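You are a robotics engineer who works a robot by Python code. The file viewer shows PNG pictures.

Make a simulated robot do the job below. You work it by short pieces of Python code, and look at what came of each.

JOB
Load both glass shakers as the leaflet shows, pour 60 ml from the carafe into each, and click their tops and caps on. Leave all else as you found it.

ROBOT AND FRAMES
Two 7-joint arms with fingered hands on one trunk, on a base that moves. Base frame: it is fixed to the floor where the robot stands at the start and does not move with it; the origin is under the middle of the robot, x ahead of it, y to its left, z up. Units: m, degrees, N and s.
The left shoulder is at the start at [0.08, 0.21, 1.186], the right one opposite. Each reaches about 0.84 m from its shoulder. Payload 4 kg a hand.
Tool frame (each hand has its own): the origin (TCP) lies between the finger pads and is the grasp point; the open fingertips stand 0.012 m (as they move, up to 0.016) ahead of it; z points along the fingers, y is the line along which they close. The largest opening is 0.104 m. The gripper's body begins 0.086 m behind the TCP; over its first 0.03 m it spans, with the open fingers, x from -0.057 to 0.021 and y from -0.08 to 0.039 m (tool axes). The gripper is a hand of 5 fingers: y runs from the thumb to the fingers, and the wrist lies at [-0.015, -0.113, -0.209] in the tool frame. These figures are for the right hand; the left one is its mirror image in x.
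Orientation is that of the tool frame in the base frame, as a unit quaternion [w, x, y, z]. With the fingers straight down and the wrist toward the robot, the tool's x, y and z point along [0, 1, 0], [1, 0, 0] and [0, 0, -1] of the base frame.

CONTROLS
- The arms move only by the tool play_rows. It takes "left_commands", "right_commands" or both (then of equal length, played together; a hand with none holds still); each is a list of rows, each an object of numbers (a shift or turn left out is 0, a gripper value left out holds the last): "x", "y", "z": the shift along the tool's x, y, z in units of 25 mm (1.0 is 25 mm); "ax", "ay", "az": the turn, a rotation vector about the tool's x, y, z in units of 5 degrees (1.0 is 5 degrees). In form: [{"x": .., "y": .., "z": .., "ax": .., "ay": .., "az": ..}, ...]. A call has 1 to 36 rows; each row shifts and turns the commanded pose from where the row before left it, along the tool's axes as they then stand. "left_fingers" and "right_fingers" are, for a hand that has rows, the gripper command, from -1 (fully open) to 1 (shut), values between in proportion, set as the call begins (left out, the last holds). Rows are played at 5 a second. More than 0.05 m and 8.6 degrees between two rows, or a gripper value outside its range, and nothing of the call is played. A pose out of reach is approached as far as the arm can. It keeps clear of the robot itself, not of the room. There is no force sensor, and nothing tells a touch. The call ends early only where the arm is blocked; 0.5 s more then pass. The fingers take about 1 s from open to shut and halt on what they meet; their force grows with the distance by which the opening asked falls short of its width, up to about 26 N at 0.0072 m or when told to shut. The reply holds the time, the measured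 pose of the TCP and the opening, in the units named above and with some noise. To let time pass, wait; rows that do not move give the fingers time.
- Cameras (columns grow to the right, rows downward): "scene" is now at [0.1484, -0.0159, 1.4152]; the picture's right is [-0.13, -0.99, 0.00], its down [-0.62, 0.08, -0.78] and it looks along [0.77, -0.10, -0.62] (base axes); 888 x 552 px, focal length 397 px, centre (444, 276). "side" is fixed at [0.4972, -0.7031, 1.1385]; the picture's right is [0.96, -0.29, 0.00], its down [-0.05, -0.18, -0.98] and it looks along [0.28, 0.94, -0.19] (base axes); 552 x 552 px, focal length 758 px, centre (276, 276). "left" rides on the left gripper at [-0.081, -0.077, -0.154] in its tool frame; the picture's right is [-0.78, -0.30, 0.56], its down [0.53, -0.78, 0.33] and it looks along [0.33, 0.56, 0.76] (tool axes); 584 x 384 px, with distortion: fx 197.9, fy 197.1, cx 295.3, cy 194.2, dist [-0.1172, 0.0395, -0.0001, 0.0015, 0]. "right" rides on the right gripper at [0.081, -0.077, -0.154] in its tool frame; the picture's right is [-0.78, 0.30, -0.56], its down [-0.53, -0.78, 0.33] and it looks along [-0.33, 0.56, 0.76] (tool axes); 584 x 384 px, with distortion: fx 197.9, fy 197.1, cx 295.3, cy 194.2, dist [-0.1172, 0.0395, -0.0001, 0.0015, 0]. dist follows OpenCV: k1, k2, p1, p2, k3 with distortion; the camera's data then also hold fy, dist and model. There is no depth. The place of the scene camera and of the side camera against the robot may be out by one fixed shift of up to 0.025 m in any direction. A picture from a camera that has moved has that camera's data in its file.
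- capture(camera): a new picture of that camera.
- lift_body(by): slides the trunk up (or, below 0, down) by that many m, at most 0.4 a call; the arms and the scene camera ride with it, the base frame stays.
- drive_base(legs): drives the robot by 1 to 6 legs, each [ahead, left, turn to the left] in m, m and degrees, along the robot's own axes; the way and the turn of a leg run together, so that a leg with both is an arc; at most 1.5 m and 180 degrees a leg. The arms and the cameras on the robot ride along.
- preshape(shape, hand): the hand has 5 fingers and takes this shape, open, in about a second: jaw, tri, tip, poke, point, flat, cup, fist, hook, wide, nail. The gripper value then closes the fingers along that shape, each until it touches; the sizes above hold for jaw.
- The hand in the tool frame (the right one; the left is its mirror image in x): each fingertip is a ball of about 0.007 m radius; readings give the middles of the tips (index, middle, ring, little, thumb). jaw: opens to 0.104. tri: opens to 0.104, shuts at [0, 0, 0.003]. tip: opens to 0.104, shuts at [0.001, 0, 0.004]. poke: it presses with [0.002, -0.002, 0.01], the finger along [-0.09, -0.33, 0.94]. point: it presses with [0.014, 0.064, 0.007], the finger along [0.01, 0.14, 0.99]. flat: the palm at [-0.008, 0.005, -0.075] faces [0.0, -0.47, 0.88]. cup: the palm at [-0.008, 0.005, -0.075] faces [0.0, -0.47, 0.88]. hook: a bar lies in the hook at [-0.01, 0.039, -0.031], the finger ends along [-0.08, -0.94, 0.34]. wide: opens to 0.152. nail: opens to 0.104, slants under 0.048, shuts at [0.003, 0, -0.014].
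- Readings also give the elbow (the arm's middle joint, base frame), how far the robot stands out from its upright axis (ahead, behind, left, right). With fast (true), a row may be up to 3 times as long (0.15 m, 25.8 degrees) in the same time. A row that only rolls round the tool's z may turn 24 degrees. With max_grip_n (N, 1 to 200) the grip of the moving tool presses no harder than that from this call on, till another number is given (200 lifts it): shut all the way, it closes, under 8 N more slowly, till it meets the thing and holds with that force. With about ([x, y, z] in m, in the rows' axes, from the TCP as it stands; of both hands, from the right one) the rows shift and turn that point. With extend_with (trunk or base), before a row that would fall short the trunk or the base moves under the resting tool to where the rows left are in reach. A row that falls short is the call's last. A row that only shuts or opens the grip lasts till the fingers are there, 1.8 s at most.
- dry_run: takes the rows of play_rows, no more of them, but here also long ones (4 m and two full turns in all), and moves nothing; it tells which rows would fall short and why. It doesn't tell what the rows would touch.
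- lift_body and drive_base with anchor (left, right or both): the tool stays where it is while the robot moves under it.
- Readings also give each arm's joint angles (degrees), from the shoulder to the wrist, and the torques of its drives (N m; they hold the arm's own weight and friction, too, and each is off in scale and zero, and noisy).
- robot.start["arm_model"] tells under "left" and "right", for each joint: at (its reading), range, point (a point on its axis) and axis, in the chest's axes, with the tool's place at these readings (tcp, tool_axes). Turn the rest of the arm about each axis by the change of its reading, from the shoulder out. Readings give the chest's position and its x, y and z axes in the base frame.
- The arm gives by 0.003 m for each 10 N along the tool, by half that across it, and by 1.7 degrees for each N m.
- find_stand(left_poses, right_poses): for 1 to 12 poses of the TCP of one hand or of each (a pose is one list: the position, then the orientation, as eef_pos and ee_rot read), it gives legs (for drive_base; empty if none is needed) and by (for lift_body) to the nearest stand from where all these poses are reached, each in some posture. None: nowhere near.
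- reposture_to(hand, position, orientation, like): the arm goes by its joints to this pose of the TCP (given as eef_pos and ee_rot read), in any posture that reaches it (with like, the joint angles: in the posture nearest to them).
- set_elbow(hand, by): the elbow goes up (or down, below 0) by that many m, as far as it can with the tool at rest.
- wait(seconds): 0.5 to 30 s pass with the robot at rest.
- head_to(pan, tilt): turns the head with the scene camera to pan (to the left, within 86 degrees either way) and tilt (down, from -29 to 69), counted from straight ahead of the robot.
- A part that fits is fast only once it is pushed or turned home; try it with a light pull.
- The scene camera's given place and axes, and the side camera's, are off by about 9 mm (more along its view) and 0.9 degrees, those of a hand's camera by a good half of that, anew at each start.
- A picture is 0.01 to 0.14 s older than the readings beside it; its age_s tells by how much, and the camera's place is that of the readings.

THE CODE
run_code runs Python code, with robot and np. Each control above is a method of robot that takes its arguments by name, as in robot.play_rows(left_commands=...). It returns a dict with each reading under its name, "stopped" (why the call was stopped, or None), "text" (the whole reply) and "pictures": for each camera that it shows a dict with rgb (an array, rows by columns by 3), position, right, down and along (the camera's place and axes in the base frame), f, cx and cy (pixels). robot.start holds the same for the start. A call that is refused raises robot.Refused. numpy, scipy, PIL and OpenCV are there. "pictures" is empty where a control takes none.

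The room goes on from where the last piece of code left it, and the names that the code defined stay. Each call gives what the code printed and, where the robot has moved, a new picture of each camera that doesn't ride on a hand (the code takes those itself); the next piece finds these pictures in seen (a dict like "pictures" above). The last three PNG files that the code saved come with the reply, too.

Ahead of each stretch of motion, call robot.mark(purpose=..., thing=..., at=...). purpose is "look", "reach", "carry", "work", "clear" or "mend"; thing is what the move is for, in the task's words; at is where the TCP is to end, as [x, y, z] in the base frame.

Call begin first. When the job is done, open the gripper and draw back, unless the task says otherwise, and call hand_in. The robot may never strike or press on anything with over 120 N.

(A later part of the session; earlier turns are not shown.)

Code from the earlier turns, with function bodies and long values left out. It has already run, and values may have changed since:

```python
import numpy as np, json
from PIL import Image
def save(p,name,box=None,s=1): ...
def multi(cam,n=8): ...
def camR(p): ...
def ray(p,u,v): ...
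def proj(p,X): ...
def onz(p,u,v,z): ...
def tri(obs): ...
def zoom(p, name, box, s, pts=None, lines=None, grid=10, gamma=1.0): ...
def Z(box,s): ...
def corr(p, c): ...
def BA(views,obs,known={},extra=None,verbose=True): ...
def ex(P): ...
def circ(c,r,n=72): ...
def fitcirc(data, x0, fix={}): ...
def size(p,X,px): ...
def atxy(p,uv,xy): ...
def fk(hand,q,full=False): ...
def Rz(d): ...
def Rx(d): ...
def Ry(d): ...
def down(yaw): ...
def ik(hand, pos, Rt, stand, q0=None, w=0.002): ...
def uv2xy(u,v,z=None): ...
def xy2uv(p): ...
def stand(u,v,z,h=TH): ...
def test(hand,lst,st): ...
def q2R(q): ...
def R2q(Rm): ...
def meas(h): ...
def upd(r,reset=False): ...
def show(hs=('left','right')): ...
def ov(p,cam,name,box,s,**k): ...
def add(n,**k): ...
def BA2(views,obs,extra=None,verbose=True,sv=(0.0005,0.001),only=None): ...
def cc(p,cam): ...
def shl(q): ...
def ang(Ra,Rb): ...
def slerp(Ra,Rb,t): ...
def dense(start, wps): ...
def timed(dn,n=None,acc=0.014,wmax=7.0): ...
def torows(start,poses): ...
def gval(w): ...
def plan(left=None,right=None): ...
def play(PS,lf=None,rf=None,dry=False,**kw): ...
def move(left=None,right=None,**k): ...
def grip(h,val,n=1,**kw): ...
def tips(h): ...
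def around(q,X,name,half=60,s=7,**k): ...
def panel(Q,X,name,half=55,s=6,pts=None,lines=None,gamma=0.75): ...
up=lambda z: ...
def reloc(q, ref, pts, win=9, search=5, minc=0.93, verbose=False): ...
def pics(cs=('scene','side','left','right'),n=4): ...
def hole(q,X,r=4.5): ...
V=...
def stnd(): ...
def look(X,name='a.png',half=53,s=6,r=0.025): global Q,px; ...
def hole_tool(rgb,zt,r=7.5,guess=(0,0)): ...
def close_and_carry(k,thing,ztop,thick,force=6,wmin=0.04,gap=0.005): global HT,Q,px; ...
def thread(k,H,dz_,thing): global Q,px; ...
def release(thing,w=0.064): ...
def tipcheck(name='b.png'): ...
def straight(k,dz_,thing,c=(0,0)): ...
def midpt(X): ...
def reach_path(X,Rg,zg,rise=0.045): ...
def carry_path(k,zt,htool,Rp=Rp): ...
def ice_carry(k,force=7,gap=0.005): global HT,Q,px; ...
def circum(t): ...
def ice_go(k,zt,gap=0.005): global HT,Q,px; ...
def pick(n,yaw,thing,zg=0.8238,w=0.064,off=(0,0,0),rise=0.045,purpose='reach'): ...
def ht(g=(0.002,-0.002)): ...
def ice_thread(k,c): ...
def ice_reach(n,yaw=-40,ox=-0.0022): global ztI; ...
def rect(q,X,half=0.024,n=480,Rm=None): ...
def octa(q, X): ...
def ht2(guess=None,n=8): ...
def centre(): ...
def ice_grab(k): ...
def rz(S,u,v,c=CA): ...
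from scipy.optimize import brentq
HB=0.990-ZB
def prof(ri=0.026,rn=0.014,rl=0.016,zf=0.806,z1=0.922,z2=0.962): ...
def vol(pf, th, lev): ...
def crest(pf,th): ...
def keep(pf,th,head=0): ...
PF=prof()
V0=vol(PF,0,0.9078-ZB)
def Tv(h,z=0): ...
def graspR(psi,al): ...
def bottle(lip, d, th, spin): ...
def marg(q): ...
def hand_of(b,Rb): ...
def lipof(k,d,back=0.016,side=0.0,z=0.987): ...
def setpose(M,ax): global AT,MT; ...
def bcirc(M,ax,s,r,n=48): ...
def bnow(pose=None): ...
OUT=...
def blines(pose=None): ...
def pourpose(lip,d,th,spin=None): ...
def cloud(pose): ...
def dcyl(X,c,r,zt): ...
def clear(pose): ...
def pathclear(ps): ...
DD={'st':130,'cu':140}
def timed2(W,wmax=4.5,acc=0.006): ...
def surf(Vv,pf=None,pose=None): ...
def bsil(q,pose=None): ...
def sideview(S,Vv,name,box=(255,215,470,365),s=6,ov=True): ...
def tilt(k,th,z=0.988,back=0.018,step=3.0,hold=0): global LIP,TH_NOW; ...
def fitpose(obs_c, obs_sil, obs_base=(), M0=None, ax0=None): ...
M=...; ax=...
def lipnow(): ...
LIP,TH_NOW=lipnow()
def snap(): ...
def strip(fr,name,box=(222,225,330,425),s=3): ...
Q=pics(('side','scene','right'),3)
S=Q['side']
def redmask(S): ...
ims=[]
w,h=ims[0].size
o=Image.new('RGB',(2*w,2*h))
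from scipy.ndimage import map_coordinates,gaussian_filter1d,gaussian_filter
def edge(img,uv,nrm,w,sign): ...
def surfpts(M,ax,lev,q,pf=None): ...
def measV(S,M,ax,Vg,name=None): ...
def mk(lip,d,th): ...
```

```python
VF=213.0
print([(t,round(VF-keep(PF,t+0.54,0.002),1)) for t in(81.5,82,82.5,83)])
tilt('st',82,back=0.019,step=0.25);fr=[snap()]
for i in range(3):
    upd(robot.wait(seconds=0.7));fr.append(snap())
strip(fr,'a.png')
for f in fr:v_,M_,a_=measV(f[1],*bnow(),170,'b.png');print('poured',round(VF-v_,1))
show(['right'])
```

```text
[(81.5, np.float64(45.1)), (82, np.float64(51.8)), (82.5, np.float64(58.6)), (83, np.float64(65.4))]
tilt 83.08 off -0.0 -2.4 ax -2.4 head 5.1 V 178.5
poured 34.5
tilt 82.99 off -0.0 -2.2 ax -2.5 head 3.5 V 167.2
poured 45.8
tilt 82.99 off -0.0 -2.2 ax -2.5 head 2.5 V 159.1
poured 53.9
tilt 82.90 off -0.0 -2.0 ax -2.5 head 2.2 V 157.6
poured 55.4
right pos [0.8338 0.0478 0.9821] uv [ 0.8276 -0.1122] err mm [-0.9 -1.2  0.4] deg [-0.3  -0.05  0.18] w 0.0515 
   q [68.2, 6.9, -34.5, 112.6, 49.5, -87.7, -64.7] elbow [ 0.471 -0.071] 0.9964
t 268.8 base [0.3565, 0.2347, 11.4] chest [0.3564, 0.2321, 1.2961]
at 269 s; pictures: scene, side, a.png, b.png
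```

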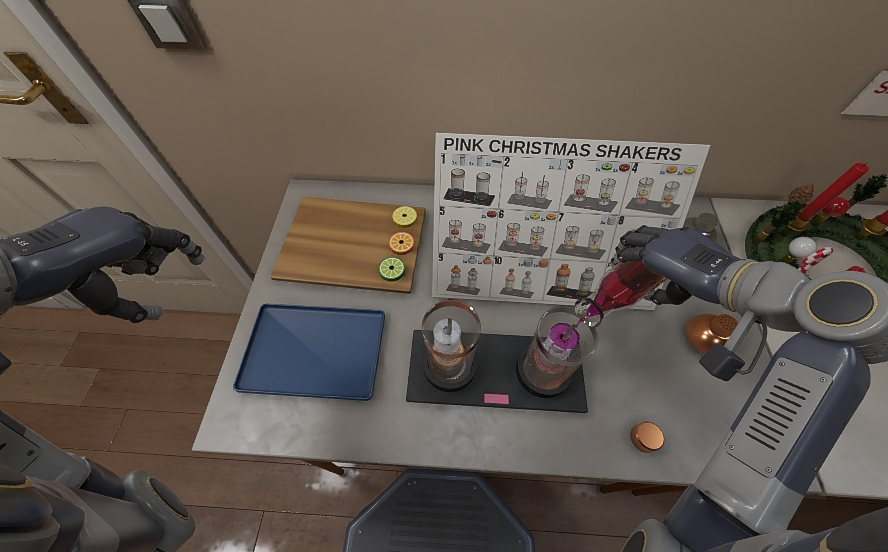

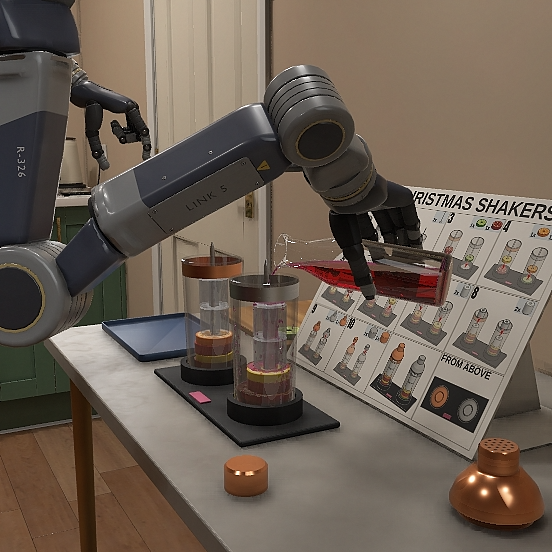

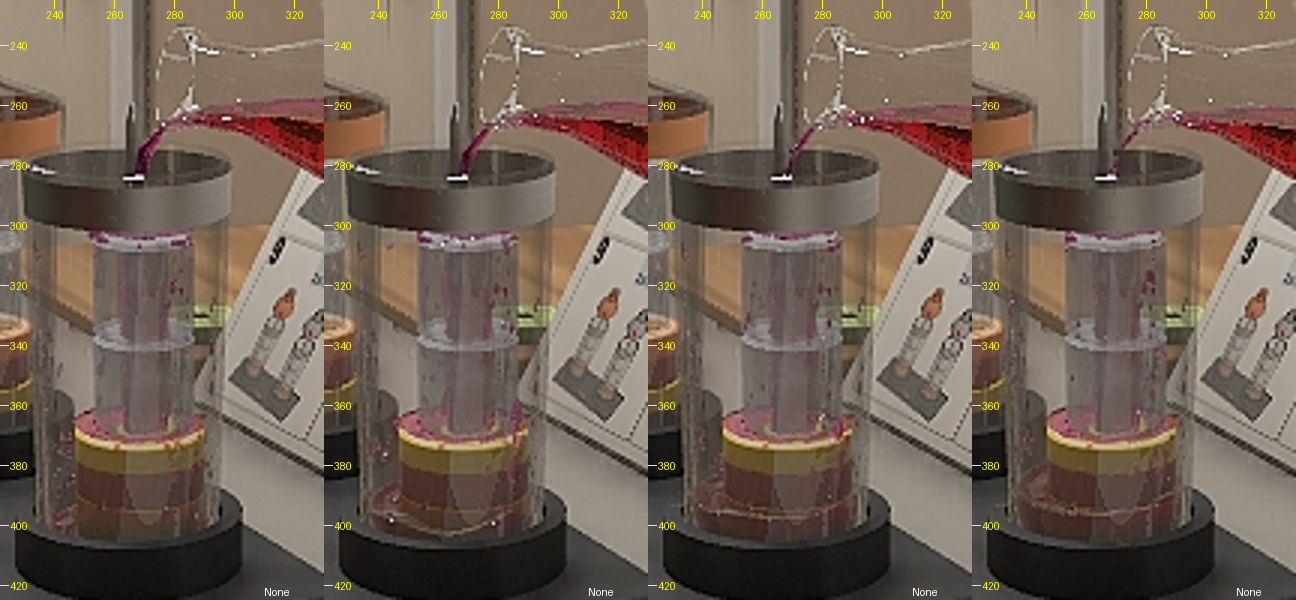

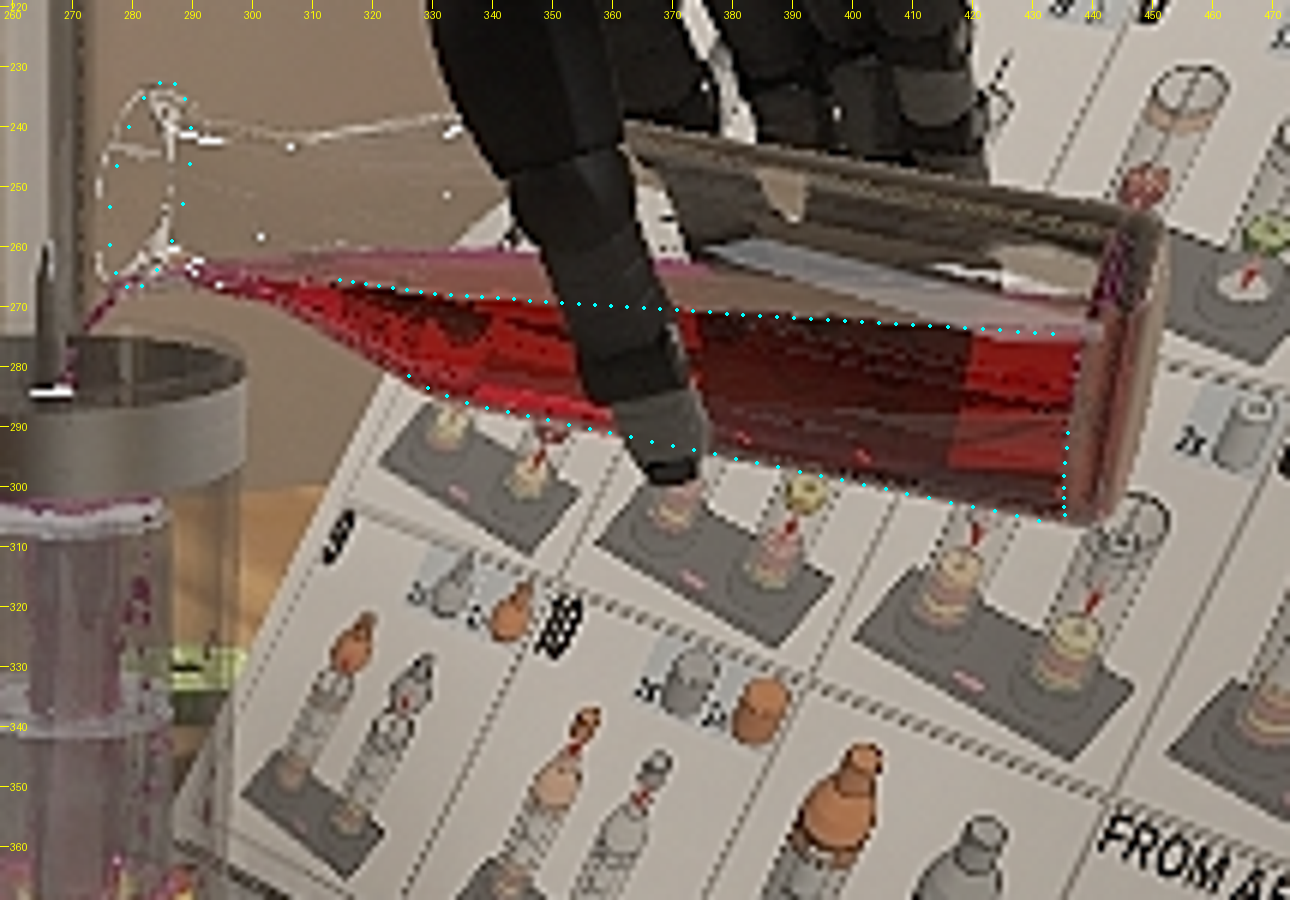

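```python
f=snap();v_,M_,a_=measV(f[1],*bnow(),155);print('poured',round(VF-v_,1))
if VF-v_>=57.5:
    tilt('st',76,back=0.019,step=2.0)
    tilt('st',62,z=1.0,back=0.020,step=3.0,hold=3)
    Q=pics(('side','scene'),8);V['p62b']=Q
    v_,M_,a_=measV(Q['side'],*bnow(),153,'b.png');print('poured',round(214.5-v_,1))
    strip([f,(0,Q['side'])],'a.png',s=5)
else:
    strip([f],'a.png',s=5)
```

```text
tilt 82.99 off 0.2 -2.0 ax -1.6 head 1.4 V 150.2
poured 62.8
tilt 61.56 off -2.4 -1.4 ax -0.8 head -40.7 V 147.2
poured 67.3
at 278 s; pictures: scene, side, b.png, a.png
```

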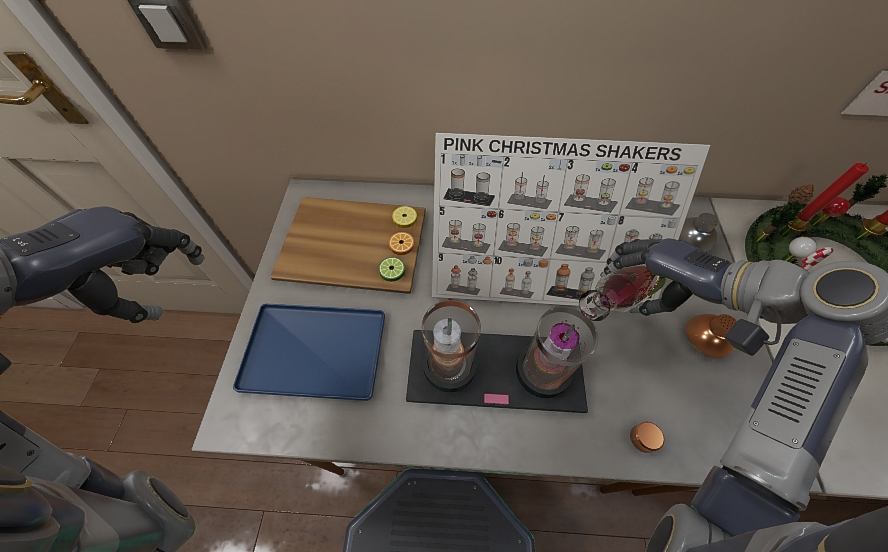

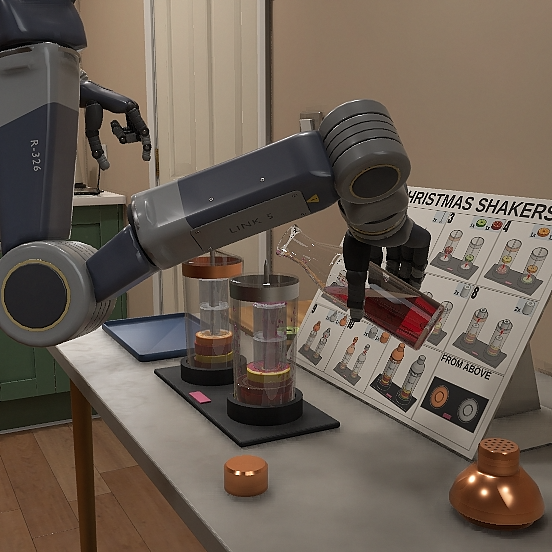

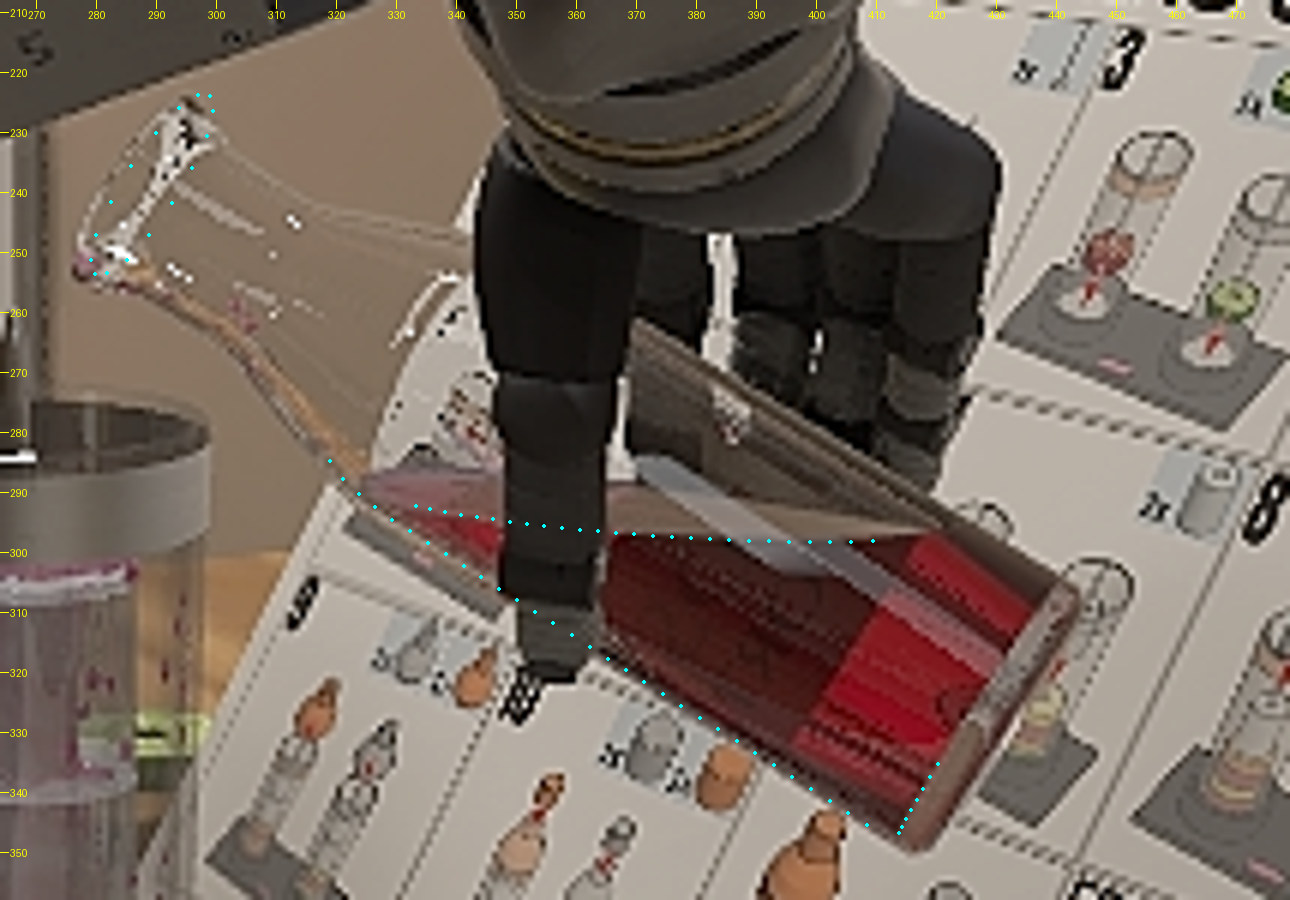

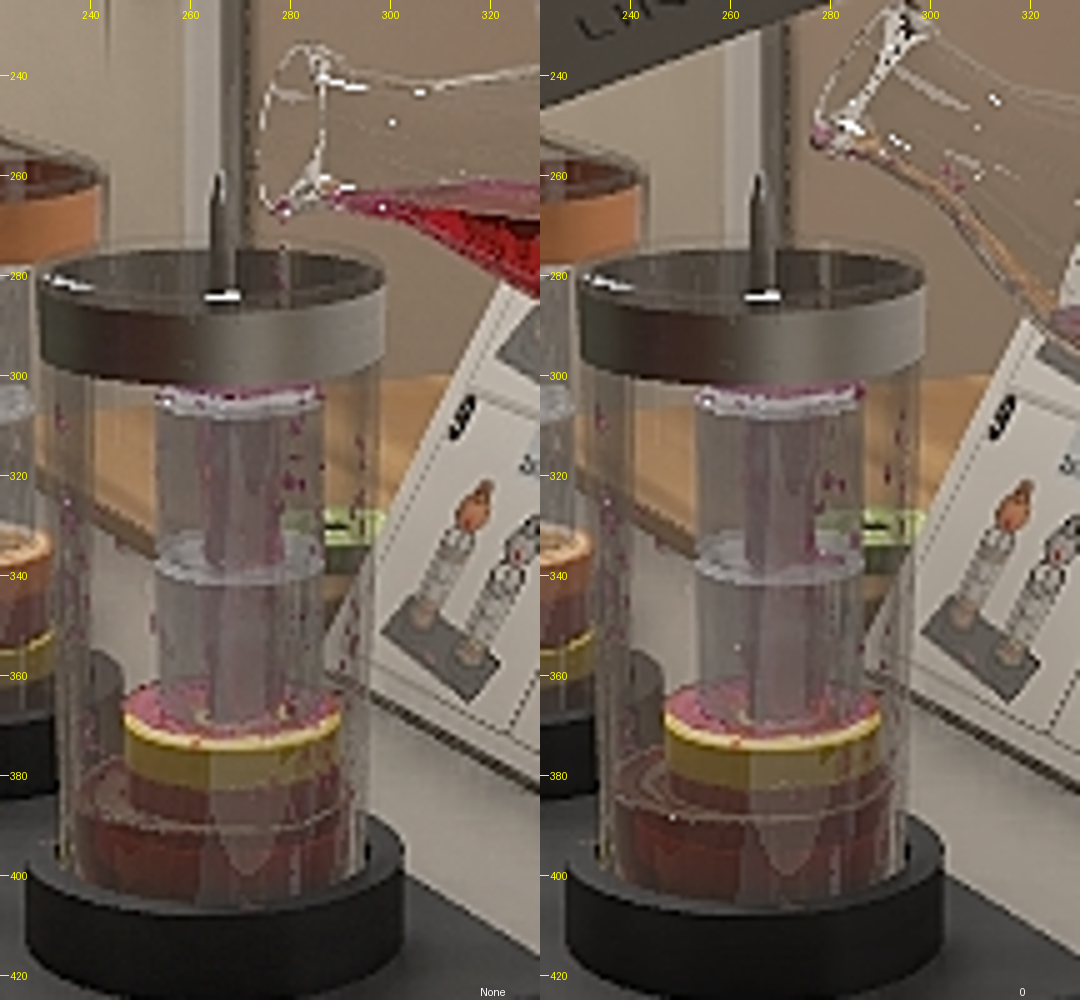

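```python
Vs,Ms,As=measV(V['p62b']['side'],*bnow(),150)
DD['cu']=138
p0=lipof('st',130,0.020,0,1.0);p1=lipof('cu',DD['cu'],0.019,0,0.992)
W=[(*pourpose(p0+up(0.055),131,66),0.02,0.04),(*pourpose(p1+up(0.06)-Tv(90)*0.02,DD['cu'],72),0.025,0.04),(*pourpose(p1,DD['cu'],76),0.015)]
PS=timed2(W,acc=0.004);print(pathclear(PS['right']))
full=PS['right']+[pourpose(lipof('cu',DD['cu'],0.019,0,0.987),DD['cu'],t) for t in(80,84,88)];print(pathclear(full[-3:]))
r=play({'right':full},dry=True)
```

```text
tilt 61.56 off -2.4 -1.4 ax -0.8 head -40.6 V 147.3
{'bleaf': 47, 'btab': 98, 'bst': 16, 'bcu': 17, 'hleaf': 55, 'htab': 127, 'hst': 24, 'hcu': 80}
{'bleaf': 50, 'btab': 138, 'bst': 52, 'bcu': 14, 'hleaf': 58, 'htab': 148, 'hst': 25, 'hcu': 81}
21 rows; every row is in reach
right fingertips at the last pose, as now bent (base frame): [[0.831, 0.256, 0.995], [0.844, 0.247, 1.002], [0.856, 0.24, 1.01], [0.866, 0.233, 1.027], [0.805, 0.201, 0.984]]
at 282 s; pictures: scene, side
```

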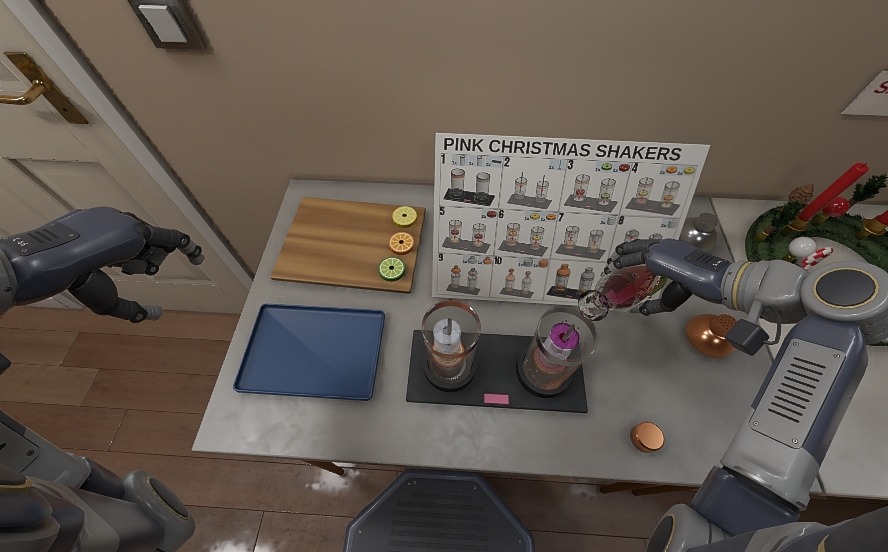

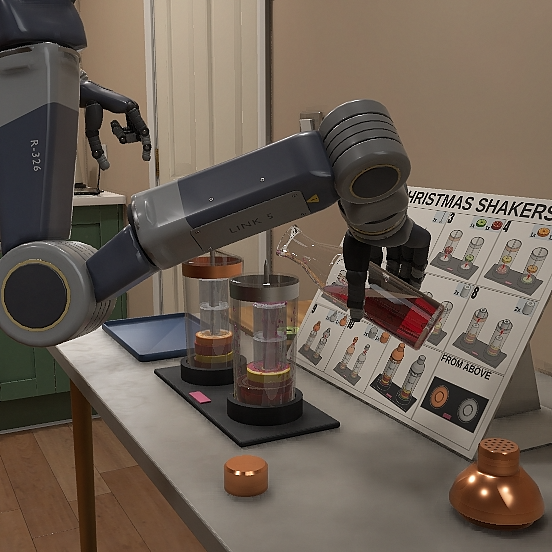

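```python
p1=lipof('cu',DD['cu'],0.019,0,0.993)
W=[(*pourpose(p0+up(0.055),131,65),0.02,0.04),(*pourpose(p1+up(0.06)-Tv(90)*0.02,DD['cu'],70),0.025,0.04),(*pourpose(p1,DD['cu'],73),0.015)]
PS=timed2(W,acc=0.004);print(pathclear(PS['right']))
robot.mark(purpose='carry',thing='carafe',at=W[-1][0].tolist())
play(PS);LIP,TH_NOW=lipnow()
robot.mark(purpose='work',thing='pour 60 ml from the carafe into the copper shaker',at=pourpose(lipof('cu',DD['cu'],0.019,0,0.988),DD['cu'],86)[0].tolist())
tilt('cu',79,back=0.019,step=1.5,hold=2);show(['right'])
Q=pics(('scene','side','right'),6);V['c79']=Q
measV(Q['side'],*bnow(),150,'b.png')
px=panel(Q,LIP,'c.png',half=55,s=5.5,pts=[LIP,LIP*[1,1,0]+up(0.972)],lines=blines()[:1],gamma=.8)
```

```text
{'bleaf': 44, 'btab': 98, 'bst': 16, 'bcu': 16, 'hleaf': 52, 'htab': 127, 'hst': 23, 'hcu': 79}
right pos [0.8169 0.2228 0.9756] uv [0.8444 0.0628] err mm [0.7 0.8 0.1] deg [-0.26  0.32  0.13] w 0.051 
   q [46.8, 3.9, -47.3, 114.6, 34.3, -74.4, -44.7] elbow [ 0.47  -0.064] 0.9948
t 287.2 base [0.3565, 0.2347, 11.4] chest [0.3563, 0.2331, 1.2948]
tilt 79.36 off -1.0 -1.8 ax -1.6 head -7.5 V 133.8
c.png {'scene': (406, 256), 'side': (170, 192), 'right': (137, 79)} scale 5.5 tile 605
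at 289 s; pictures: scene, side, b.png, c.png
```

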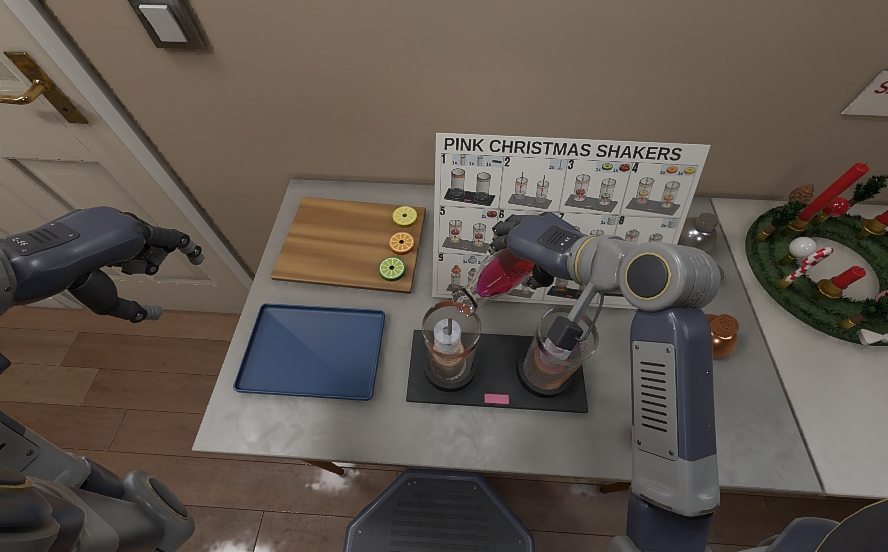

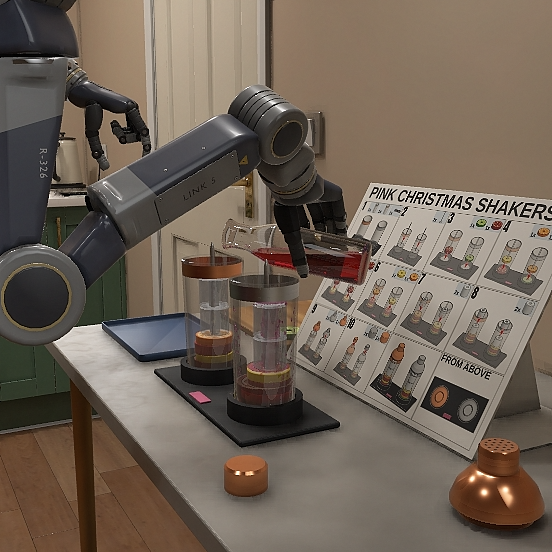

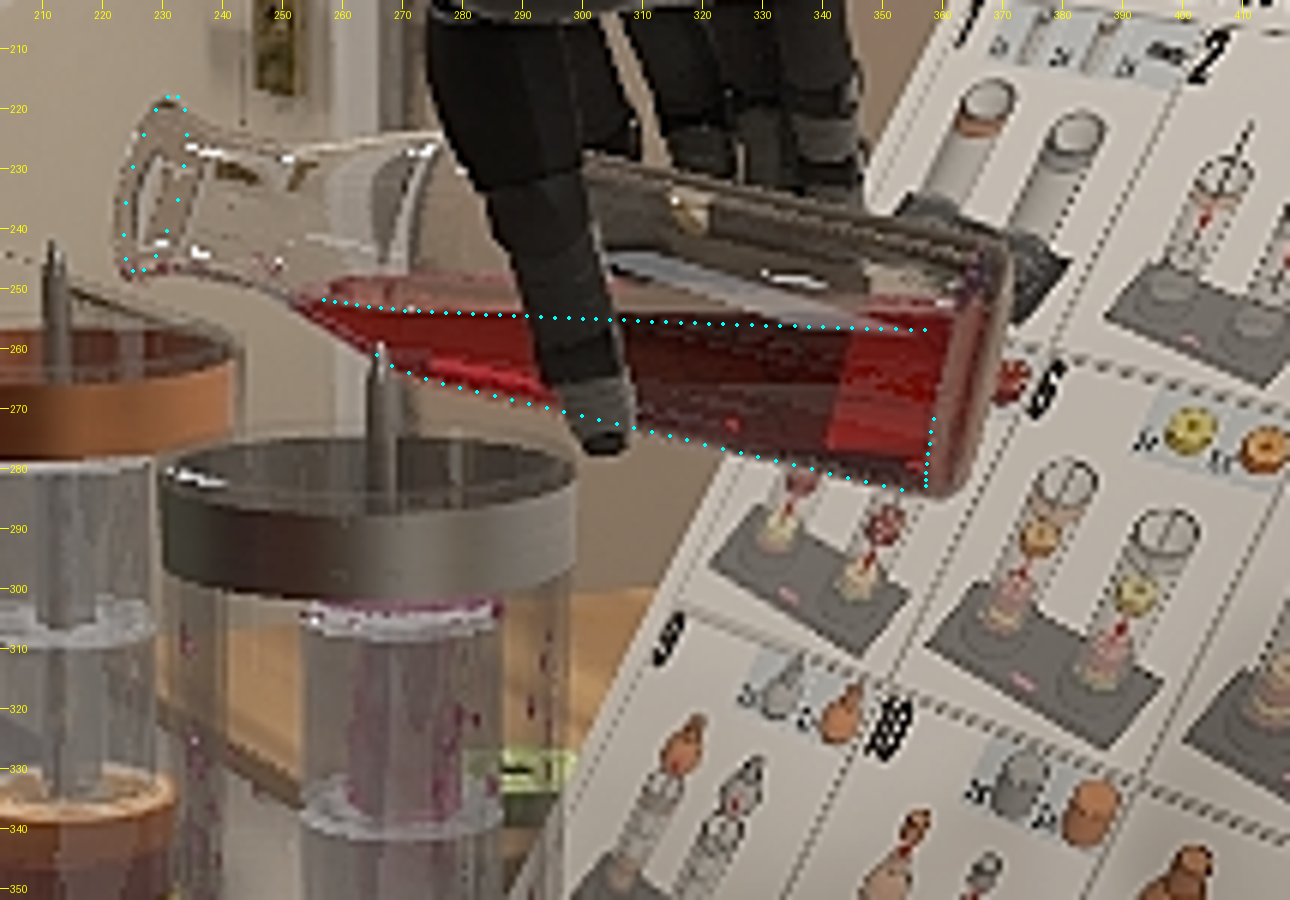

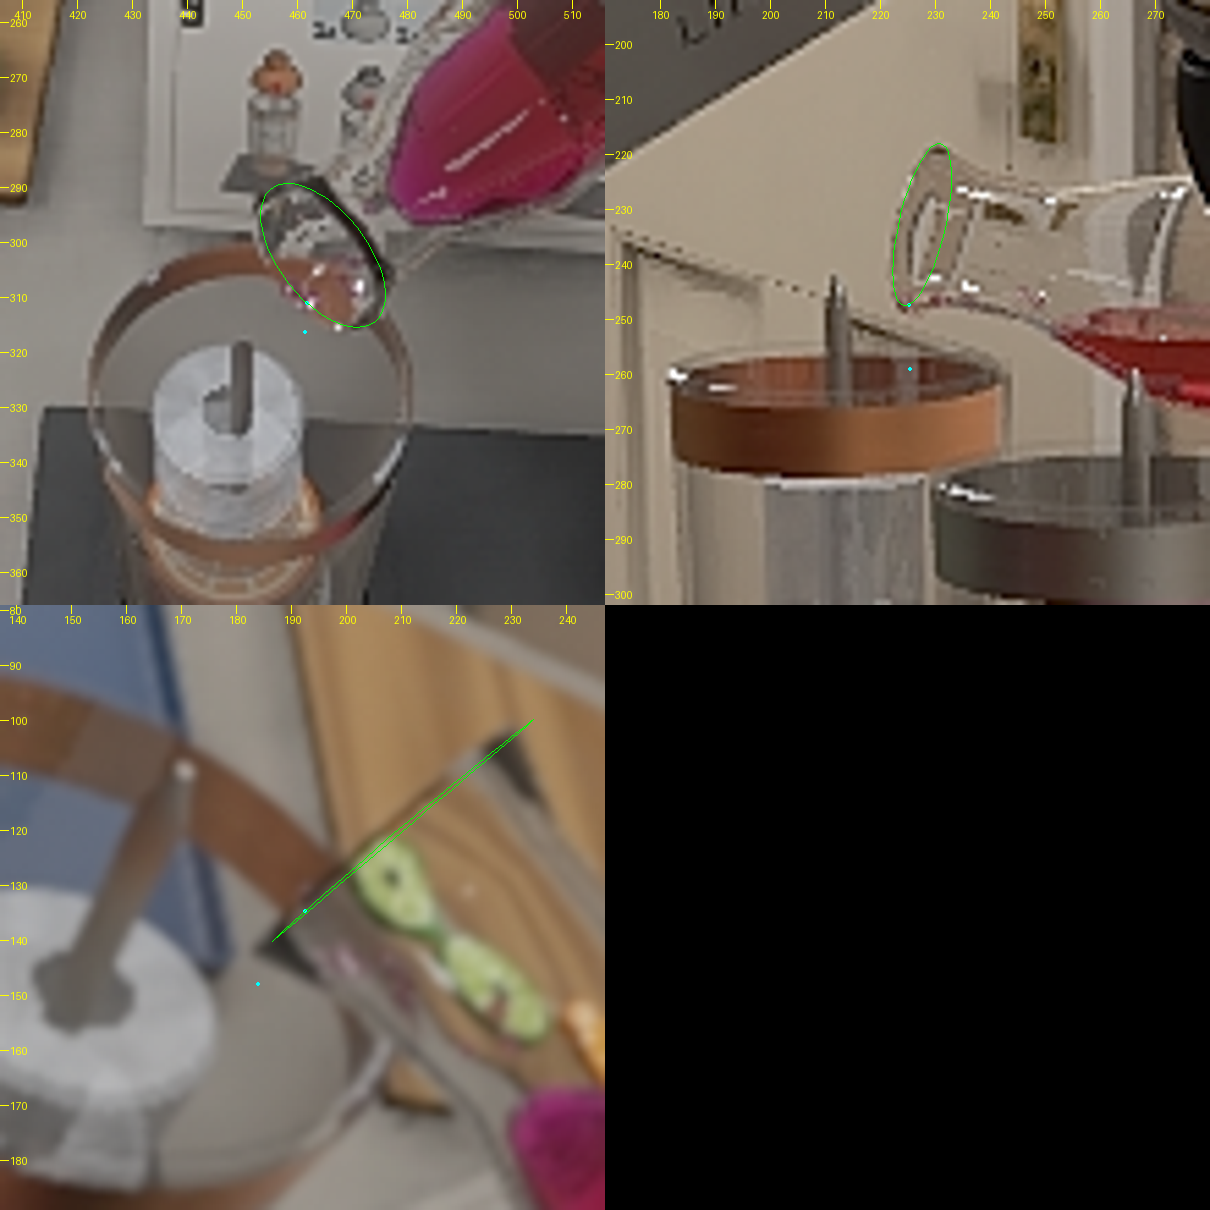

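```python
for i in range(2):
    S=cc(multi('side',6),'side');measV(S,*bnow(),145,'b.png')
V['c79s']=S
print(robot.capture(camera='side').keys())
a=zoom(S,None,(240,215,380,295),9,gamma=.8);a.save('a.png')
zoom(V['p62b']['scene'],'c.png',(400,280,700,440),4.2,gamma=.7)
C=cc(multi('scene',4),'scene');zoom(C,'d.png',(400,280,700,440),4.2,gamma=.7)
```

```text
tilt 79.36 off -1.0 -1.8 ax -1.6 head -7.5 V 133.8
tilt 79.36 off -1.0 -1.8 ax -1.6 head -7.5 V 133.4
dict_keys(['stopped', 'text', 'taken', 'pictures'])
at 299 s; pictures: a.png, c.png, d.png
```

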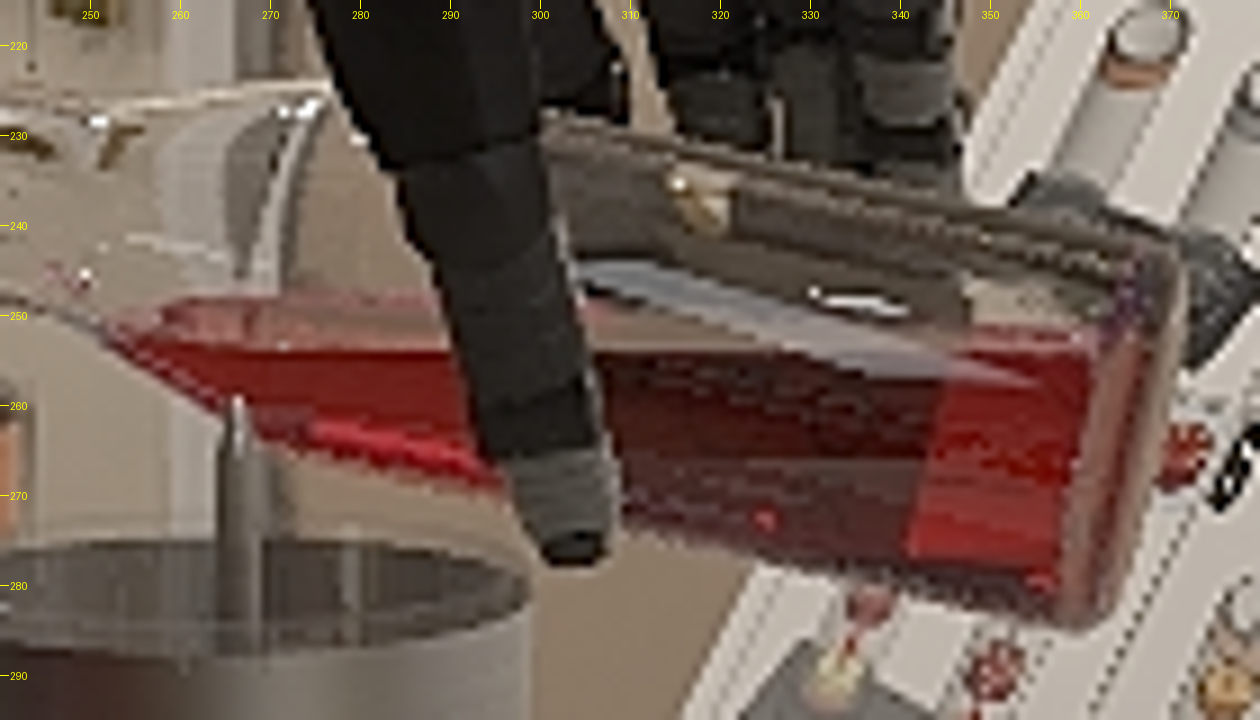

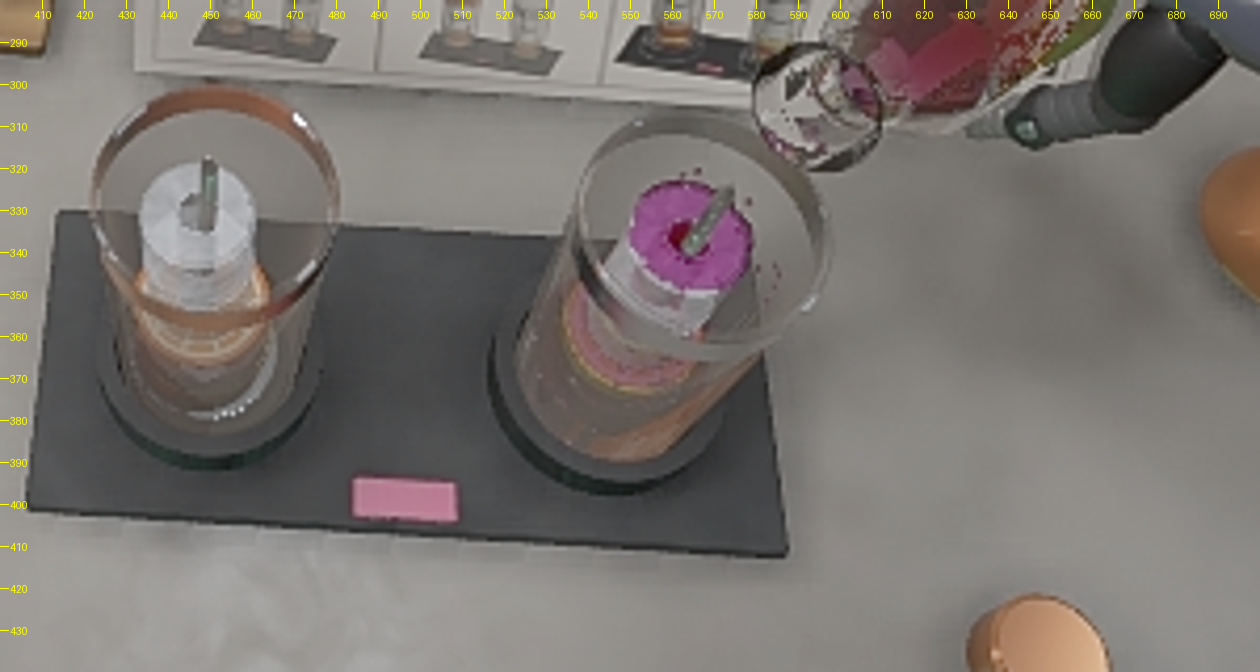

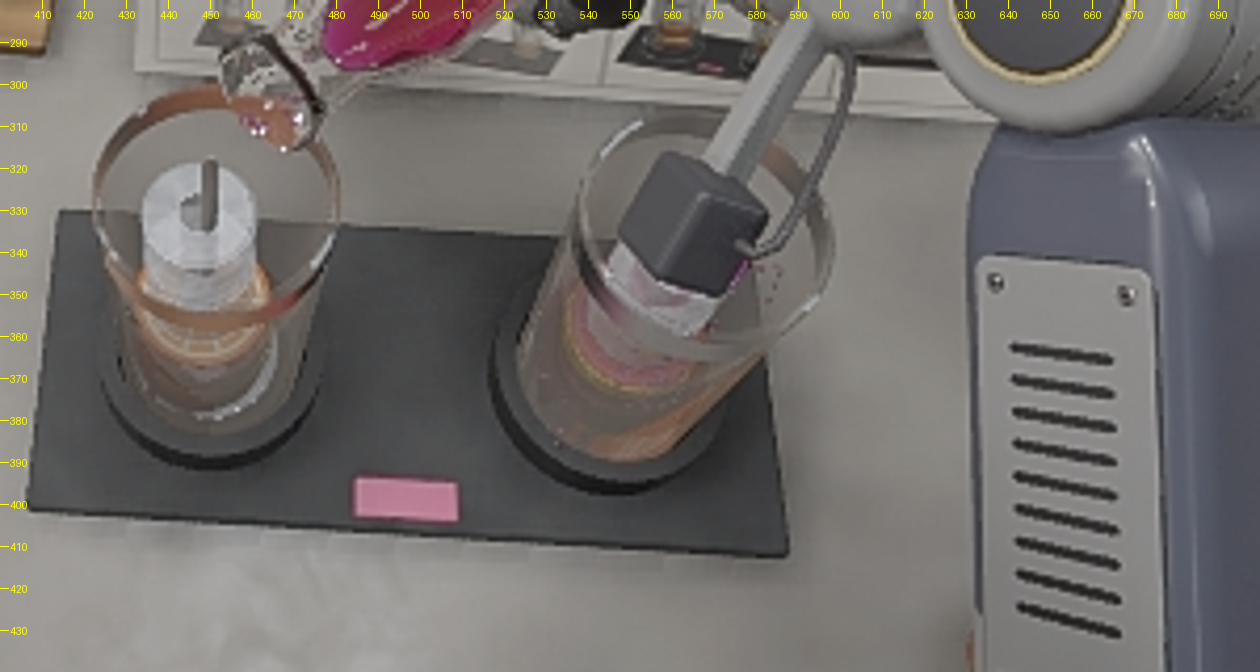

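```python
def surfpts2(M,ax,lev,the,q):
    b=M-ax*HB;hi=up(1)-ax*ax[2];hi/=np.linalg.norm(hi);sd=np.cross(ax,hi);sd*=np.sign(sd@(q['position']-M));s,r=PF[0][::2],PF[1][::2]
    x=(lev-s*np.cos(np.radians(the)))/np.sin(np.radians(the));ok=(np.abs(x)<r*0.85)&(s<0.145)&(s>0.010);y=np.sqrt(np.clip(r*r-x*x,0,None))
    return (b+s[:,None]*ax+x[:,None]*hi+y[:,None]*sd)[ok]
def measV2(S,M,ax,Vg,name=None):
    import io,contextlib
    with contextlib.redirect_stdout(io.StringIO()):v1,M,ax=measV(S,M,ax,Vg)
    red=redmask(S);th=np.degrees(np.arccos(ax[2]));best=[]
    def samp(X):
        uv=proj(S,X)-0.5;return map_coordinates(red,[uv[:,1],uv[:,0]],order=1)
    for de in np.arange(-3.5,3.6,0.25):
        l0=brentq(lambda l:vol(PF,th+de,l)-v1,-0.03,0.25);ls=l0+np.arange(-0.003,0.003,0.0001)
        sc=gaussian_filter1d(np.array([np.mean(np.clip(samp(X-up(0.0008))-samp(X+up(0.0008)),-0.1,0.3)) for X in(surfpts2(M,ax,l,th+de,S) for l in ls)]),1.5)
        best.append((sc.max(),de,ls[sc.argmax()]))
    sc,de,l=max(best);Vv=vol(PF,th+de,l);print('tilt %.2f slope %.2f score %.2f V %.1f (flat %.1f)'%(th,de,sc,Vv,v1))
    if name:
        m=proj(S,M)[0].astype(int);zoom(S,name,(m[0]-25,m[1]-30,m[0]+190,m[1]+120),6,pts=proj(S,np.vstack([surfpts2(M,ax,l,th+de,S)[::3],bcirc(M,ax,0,0.0202,16)])),gamma=.85)
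    return Vv,M,ax
measV2(V['p62']['side'],*mk(lipof('st',130,0.020,0,1.0),130,62),V0)
measV2(V['p73']['side'],M,ax,V0)
measV2(V['p76']['side'],*mk(lipof('st',130,0.017,0,0.988),130,76),V0)
measV2(V['p79']['side'],*mk(lipof('st',130,0.017,0,0.988),130,79),200)
measV2(f[1],*mk(lipof('st',130,0.019,0,0.988),130,82),150)
measV2(V['p62b']['side'],*mk(lipof('st',130,0.020,0,1.0),130,62),150,'a.png')
measV2(V['c79s'],*bnow(),145,'b.png');
```

```text
tilt 61.82 slope -1.00 score 0.21 V 213.7 (flat 214.5)
tilt 70.90 slope -1.25 score 0.19 V 209.5 (flat 210.5)
tilt 76.72 slope -1.00 score 0.17 V 211.8 (flat 213.0)
tilt 79.54 slope -0.75 score 0.20 V 198.2 (flat 200.4)
tilt 82.99 slope -0.75 score 0.22 V 150.0 (flat 150.0)
tilt 61.56 slope -1.25 score 0.13 V 146.5 (flat 147.3)
tilt 79.36 slope -1.75 score 0.19 V 145.0 (flat 133.4)
at 299 s; pictures: a.png, b.png
```

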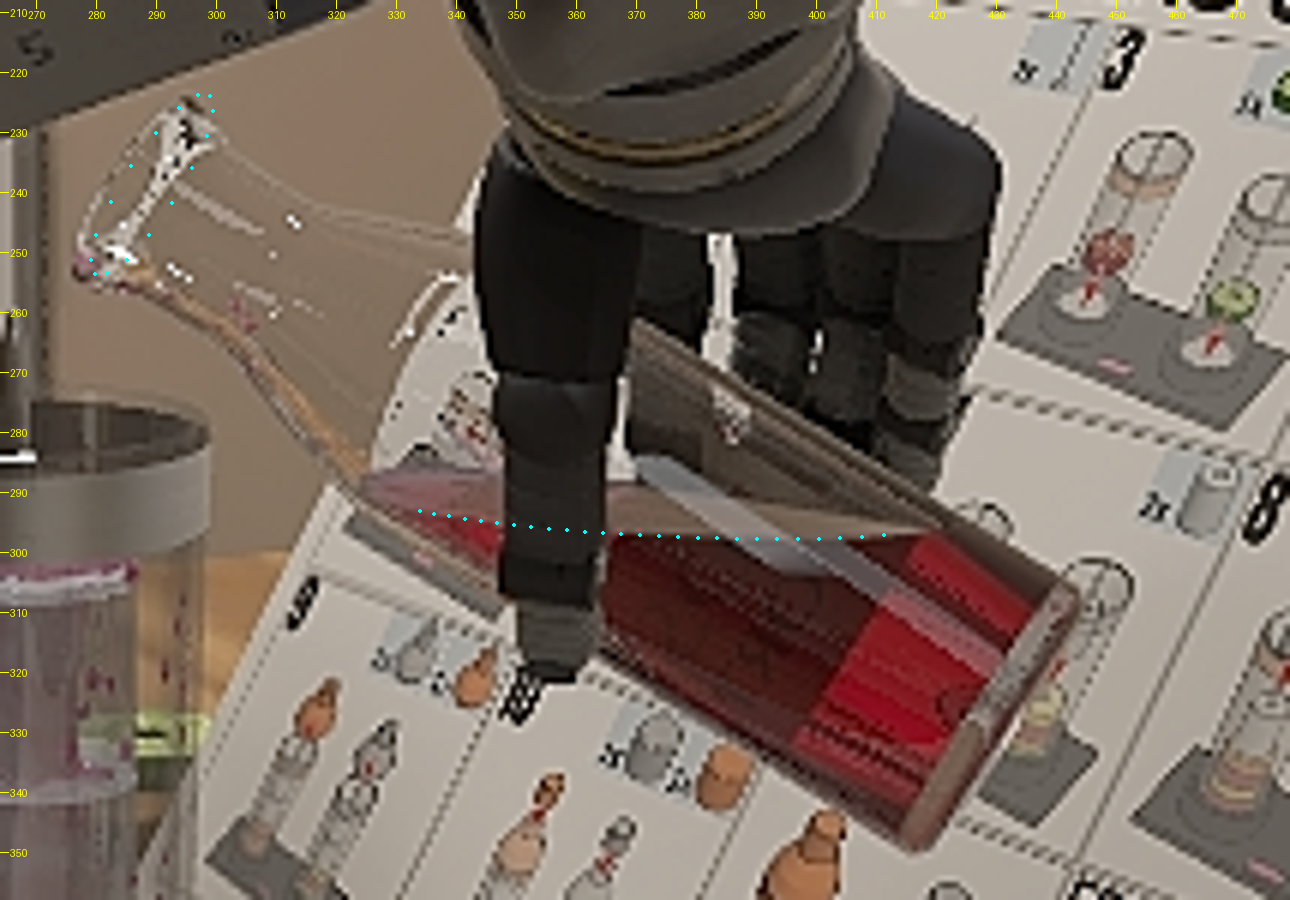

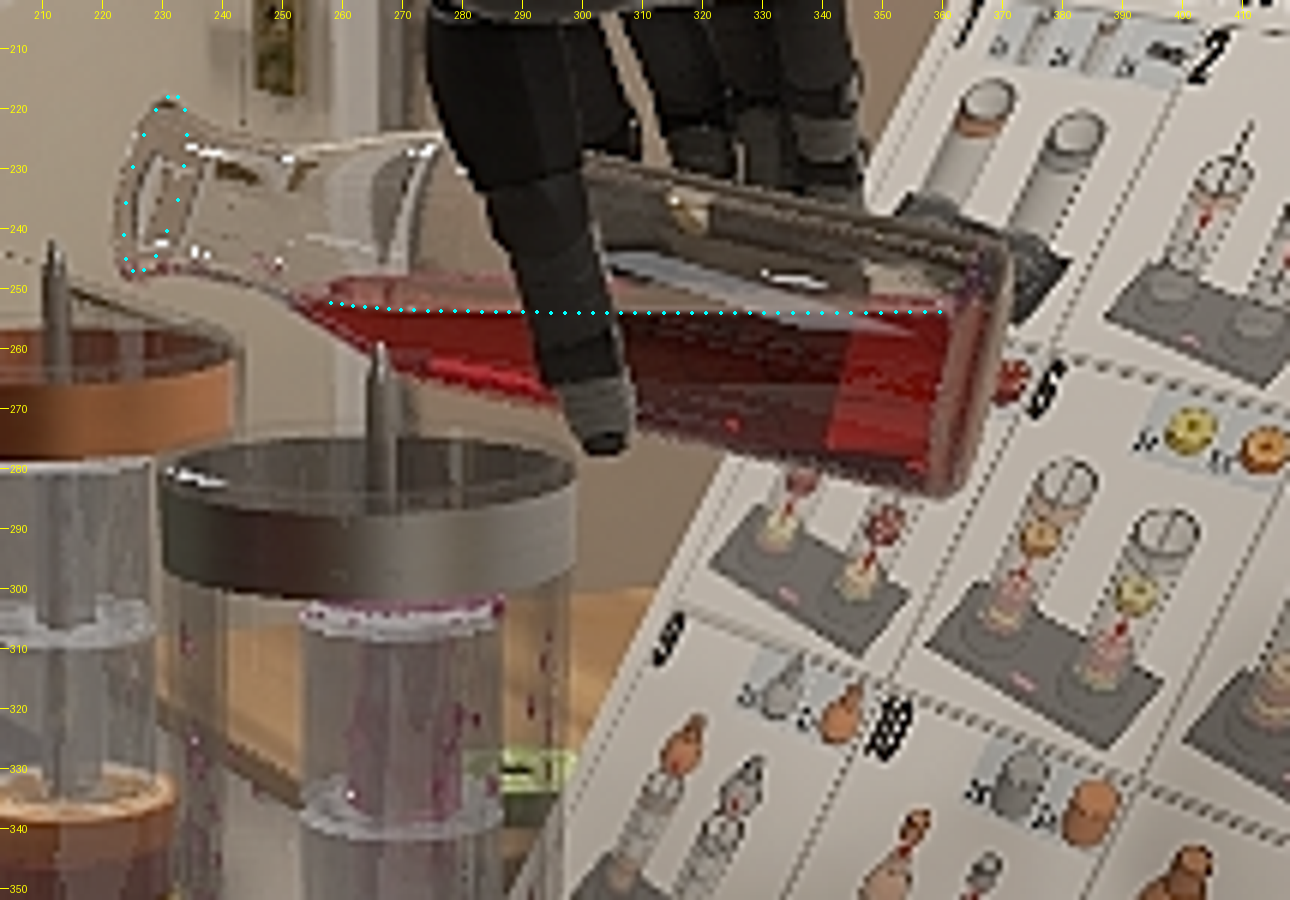

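```python
VC=145.5
print([(t,round(VC-keep(PF,t,0.0014),1)) for t in(86,86.5,87,87.5,88)])
tilt('cu',82,back=0.019,step=0.75)
tilt('cu',86,back=0.019,step=0.25);fr=[snap()]
for i in range(3):
    upd(robot.wait(seconds=0.7));fr.append(snap())
strip(fr,'a.png',box=(172,210,280,400))
for f_ in fr:v_,M_,a_=measV2(f_[1],*bnow(),105,'b.png');print('poured',round(VC-v_,1))
f_=snap();v_,M_,a_=measV2(f_[1],*bnow(),100,'b.png');print('poured',round(VC-v_,1))
show(['right'])
```

```text
[(86, np.float64(36.1)), (86.5, np.float64(42.8)), (87, np.float64(49.4)), (87.5, np.float64(56.0)), (88, np.float64(62.5))]
tilt 86.27 slope -0.50 score 0.24 V 121.1 (flat 121.1)
poured 24.4
tilt 86.37 slope -0.25 score 0.25 V 102.3 (flat 103.1)
poured 43.2
tilt 86.18 slope -0.50 score 0.25 V 97.5 (flat 98.2)
poured 48.0
tilt 86.37 slope -0.50 score 0.25 V 92.3 (flat 93.0)
poured 53.2
tilt 86.27 slope -0.50 score 0.22 V 82.4 (flat 83.1)
poured 63.1
right pos [0.8159 0.2223 0.9908] uv [0.8433 0.0625] err mm [-0.9  0.6  0.9] deg [0.12 0.23 0.01] w 0.0509 
   q [45.5, 1.7, -48.2, 118.7, 28.3, -72.7, -46.8] elbow [ 0.461 -0.056] 0.9967
t 309.6 base [0.3565, 0.2347, 11.4] chest [0.3561, 0.2331, 1.2948]
at 313 s; pictures: scene, side, a.png, b.png
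```

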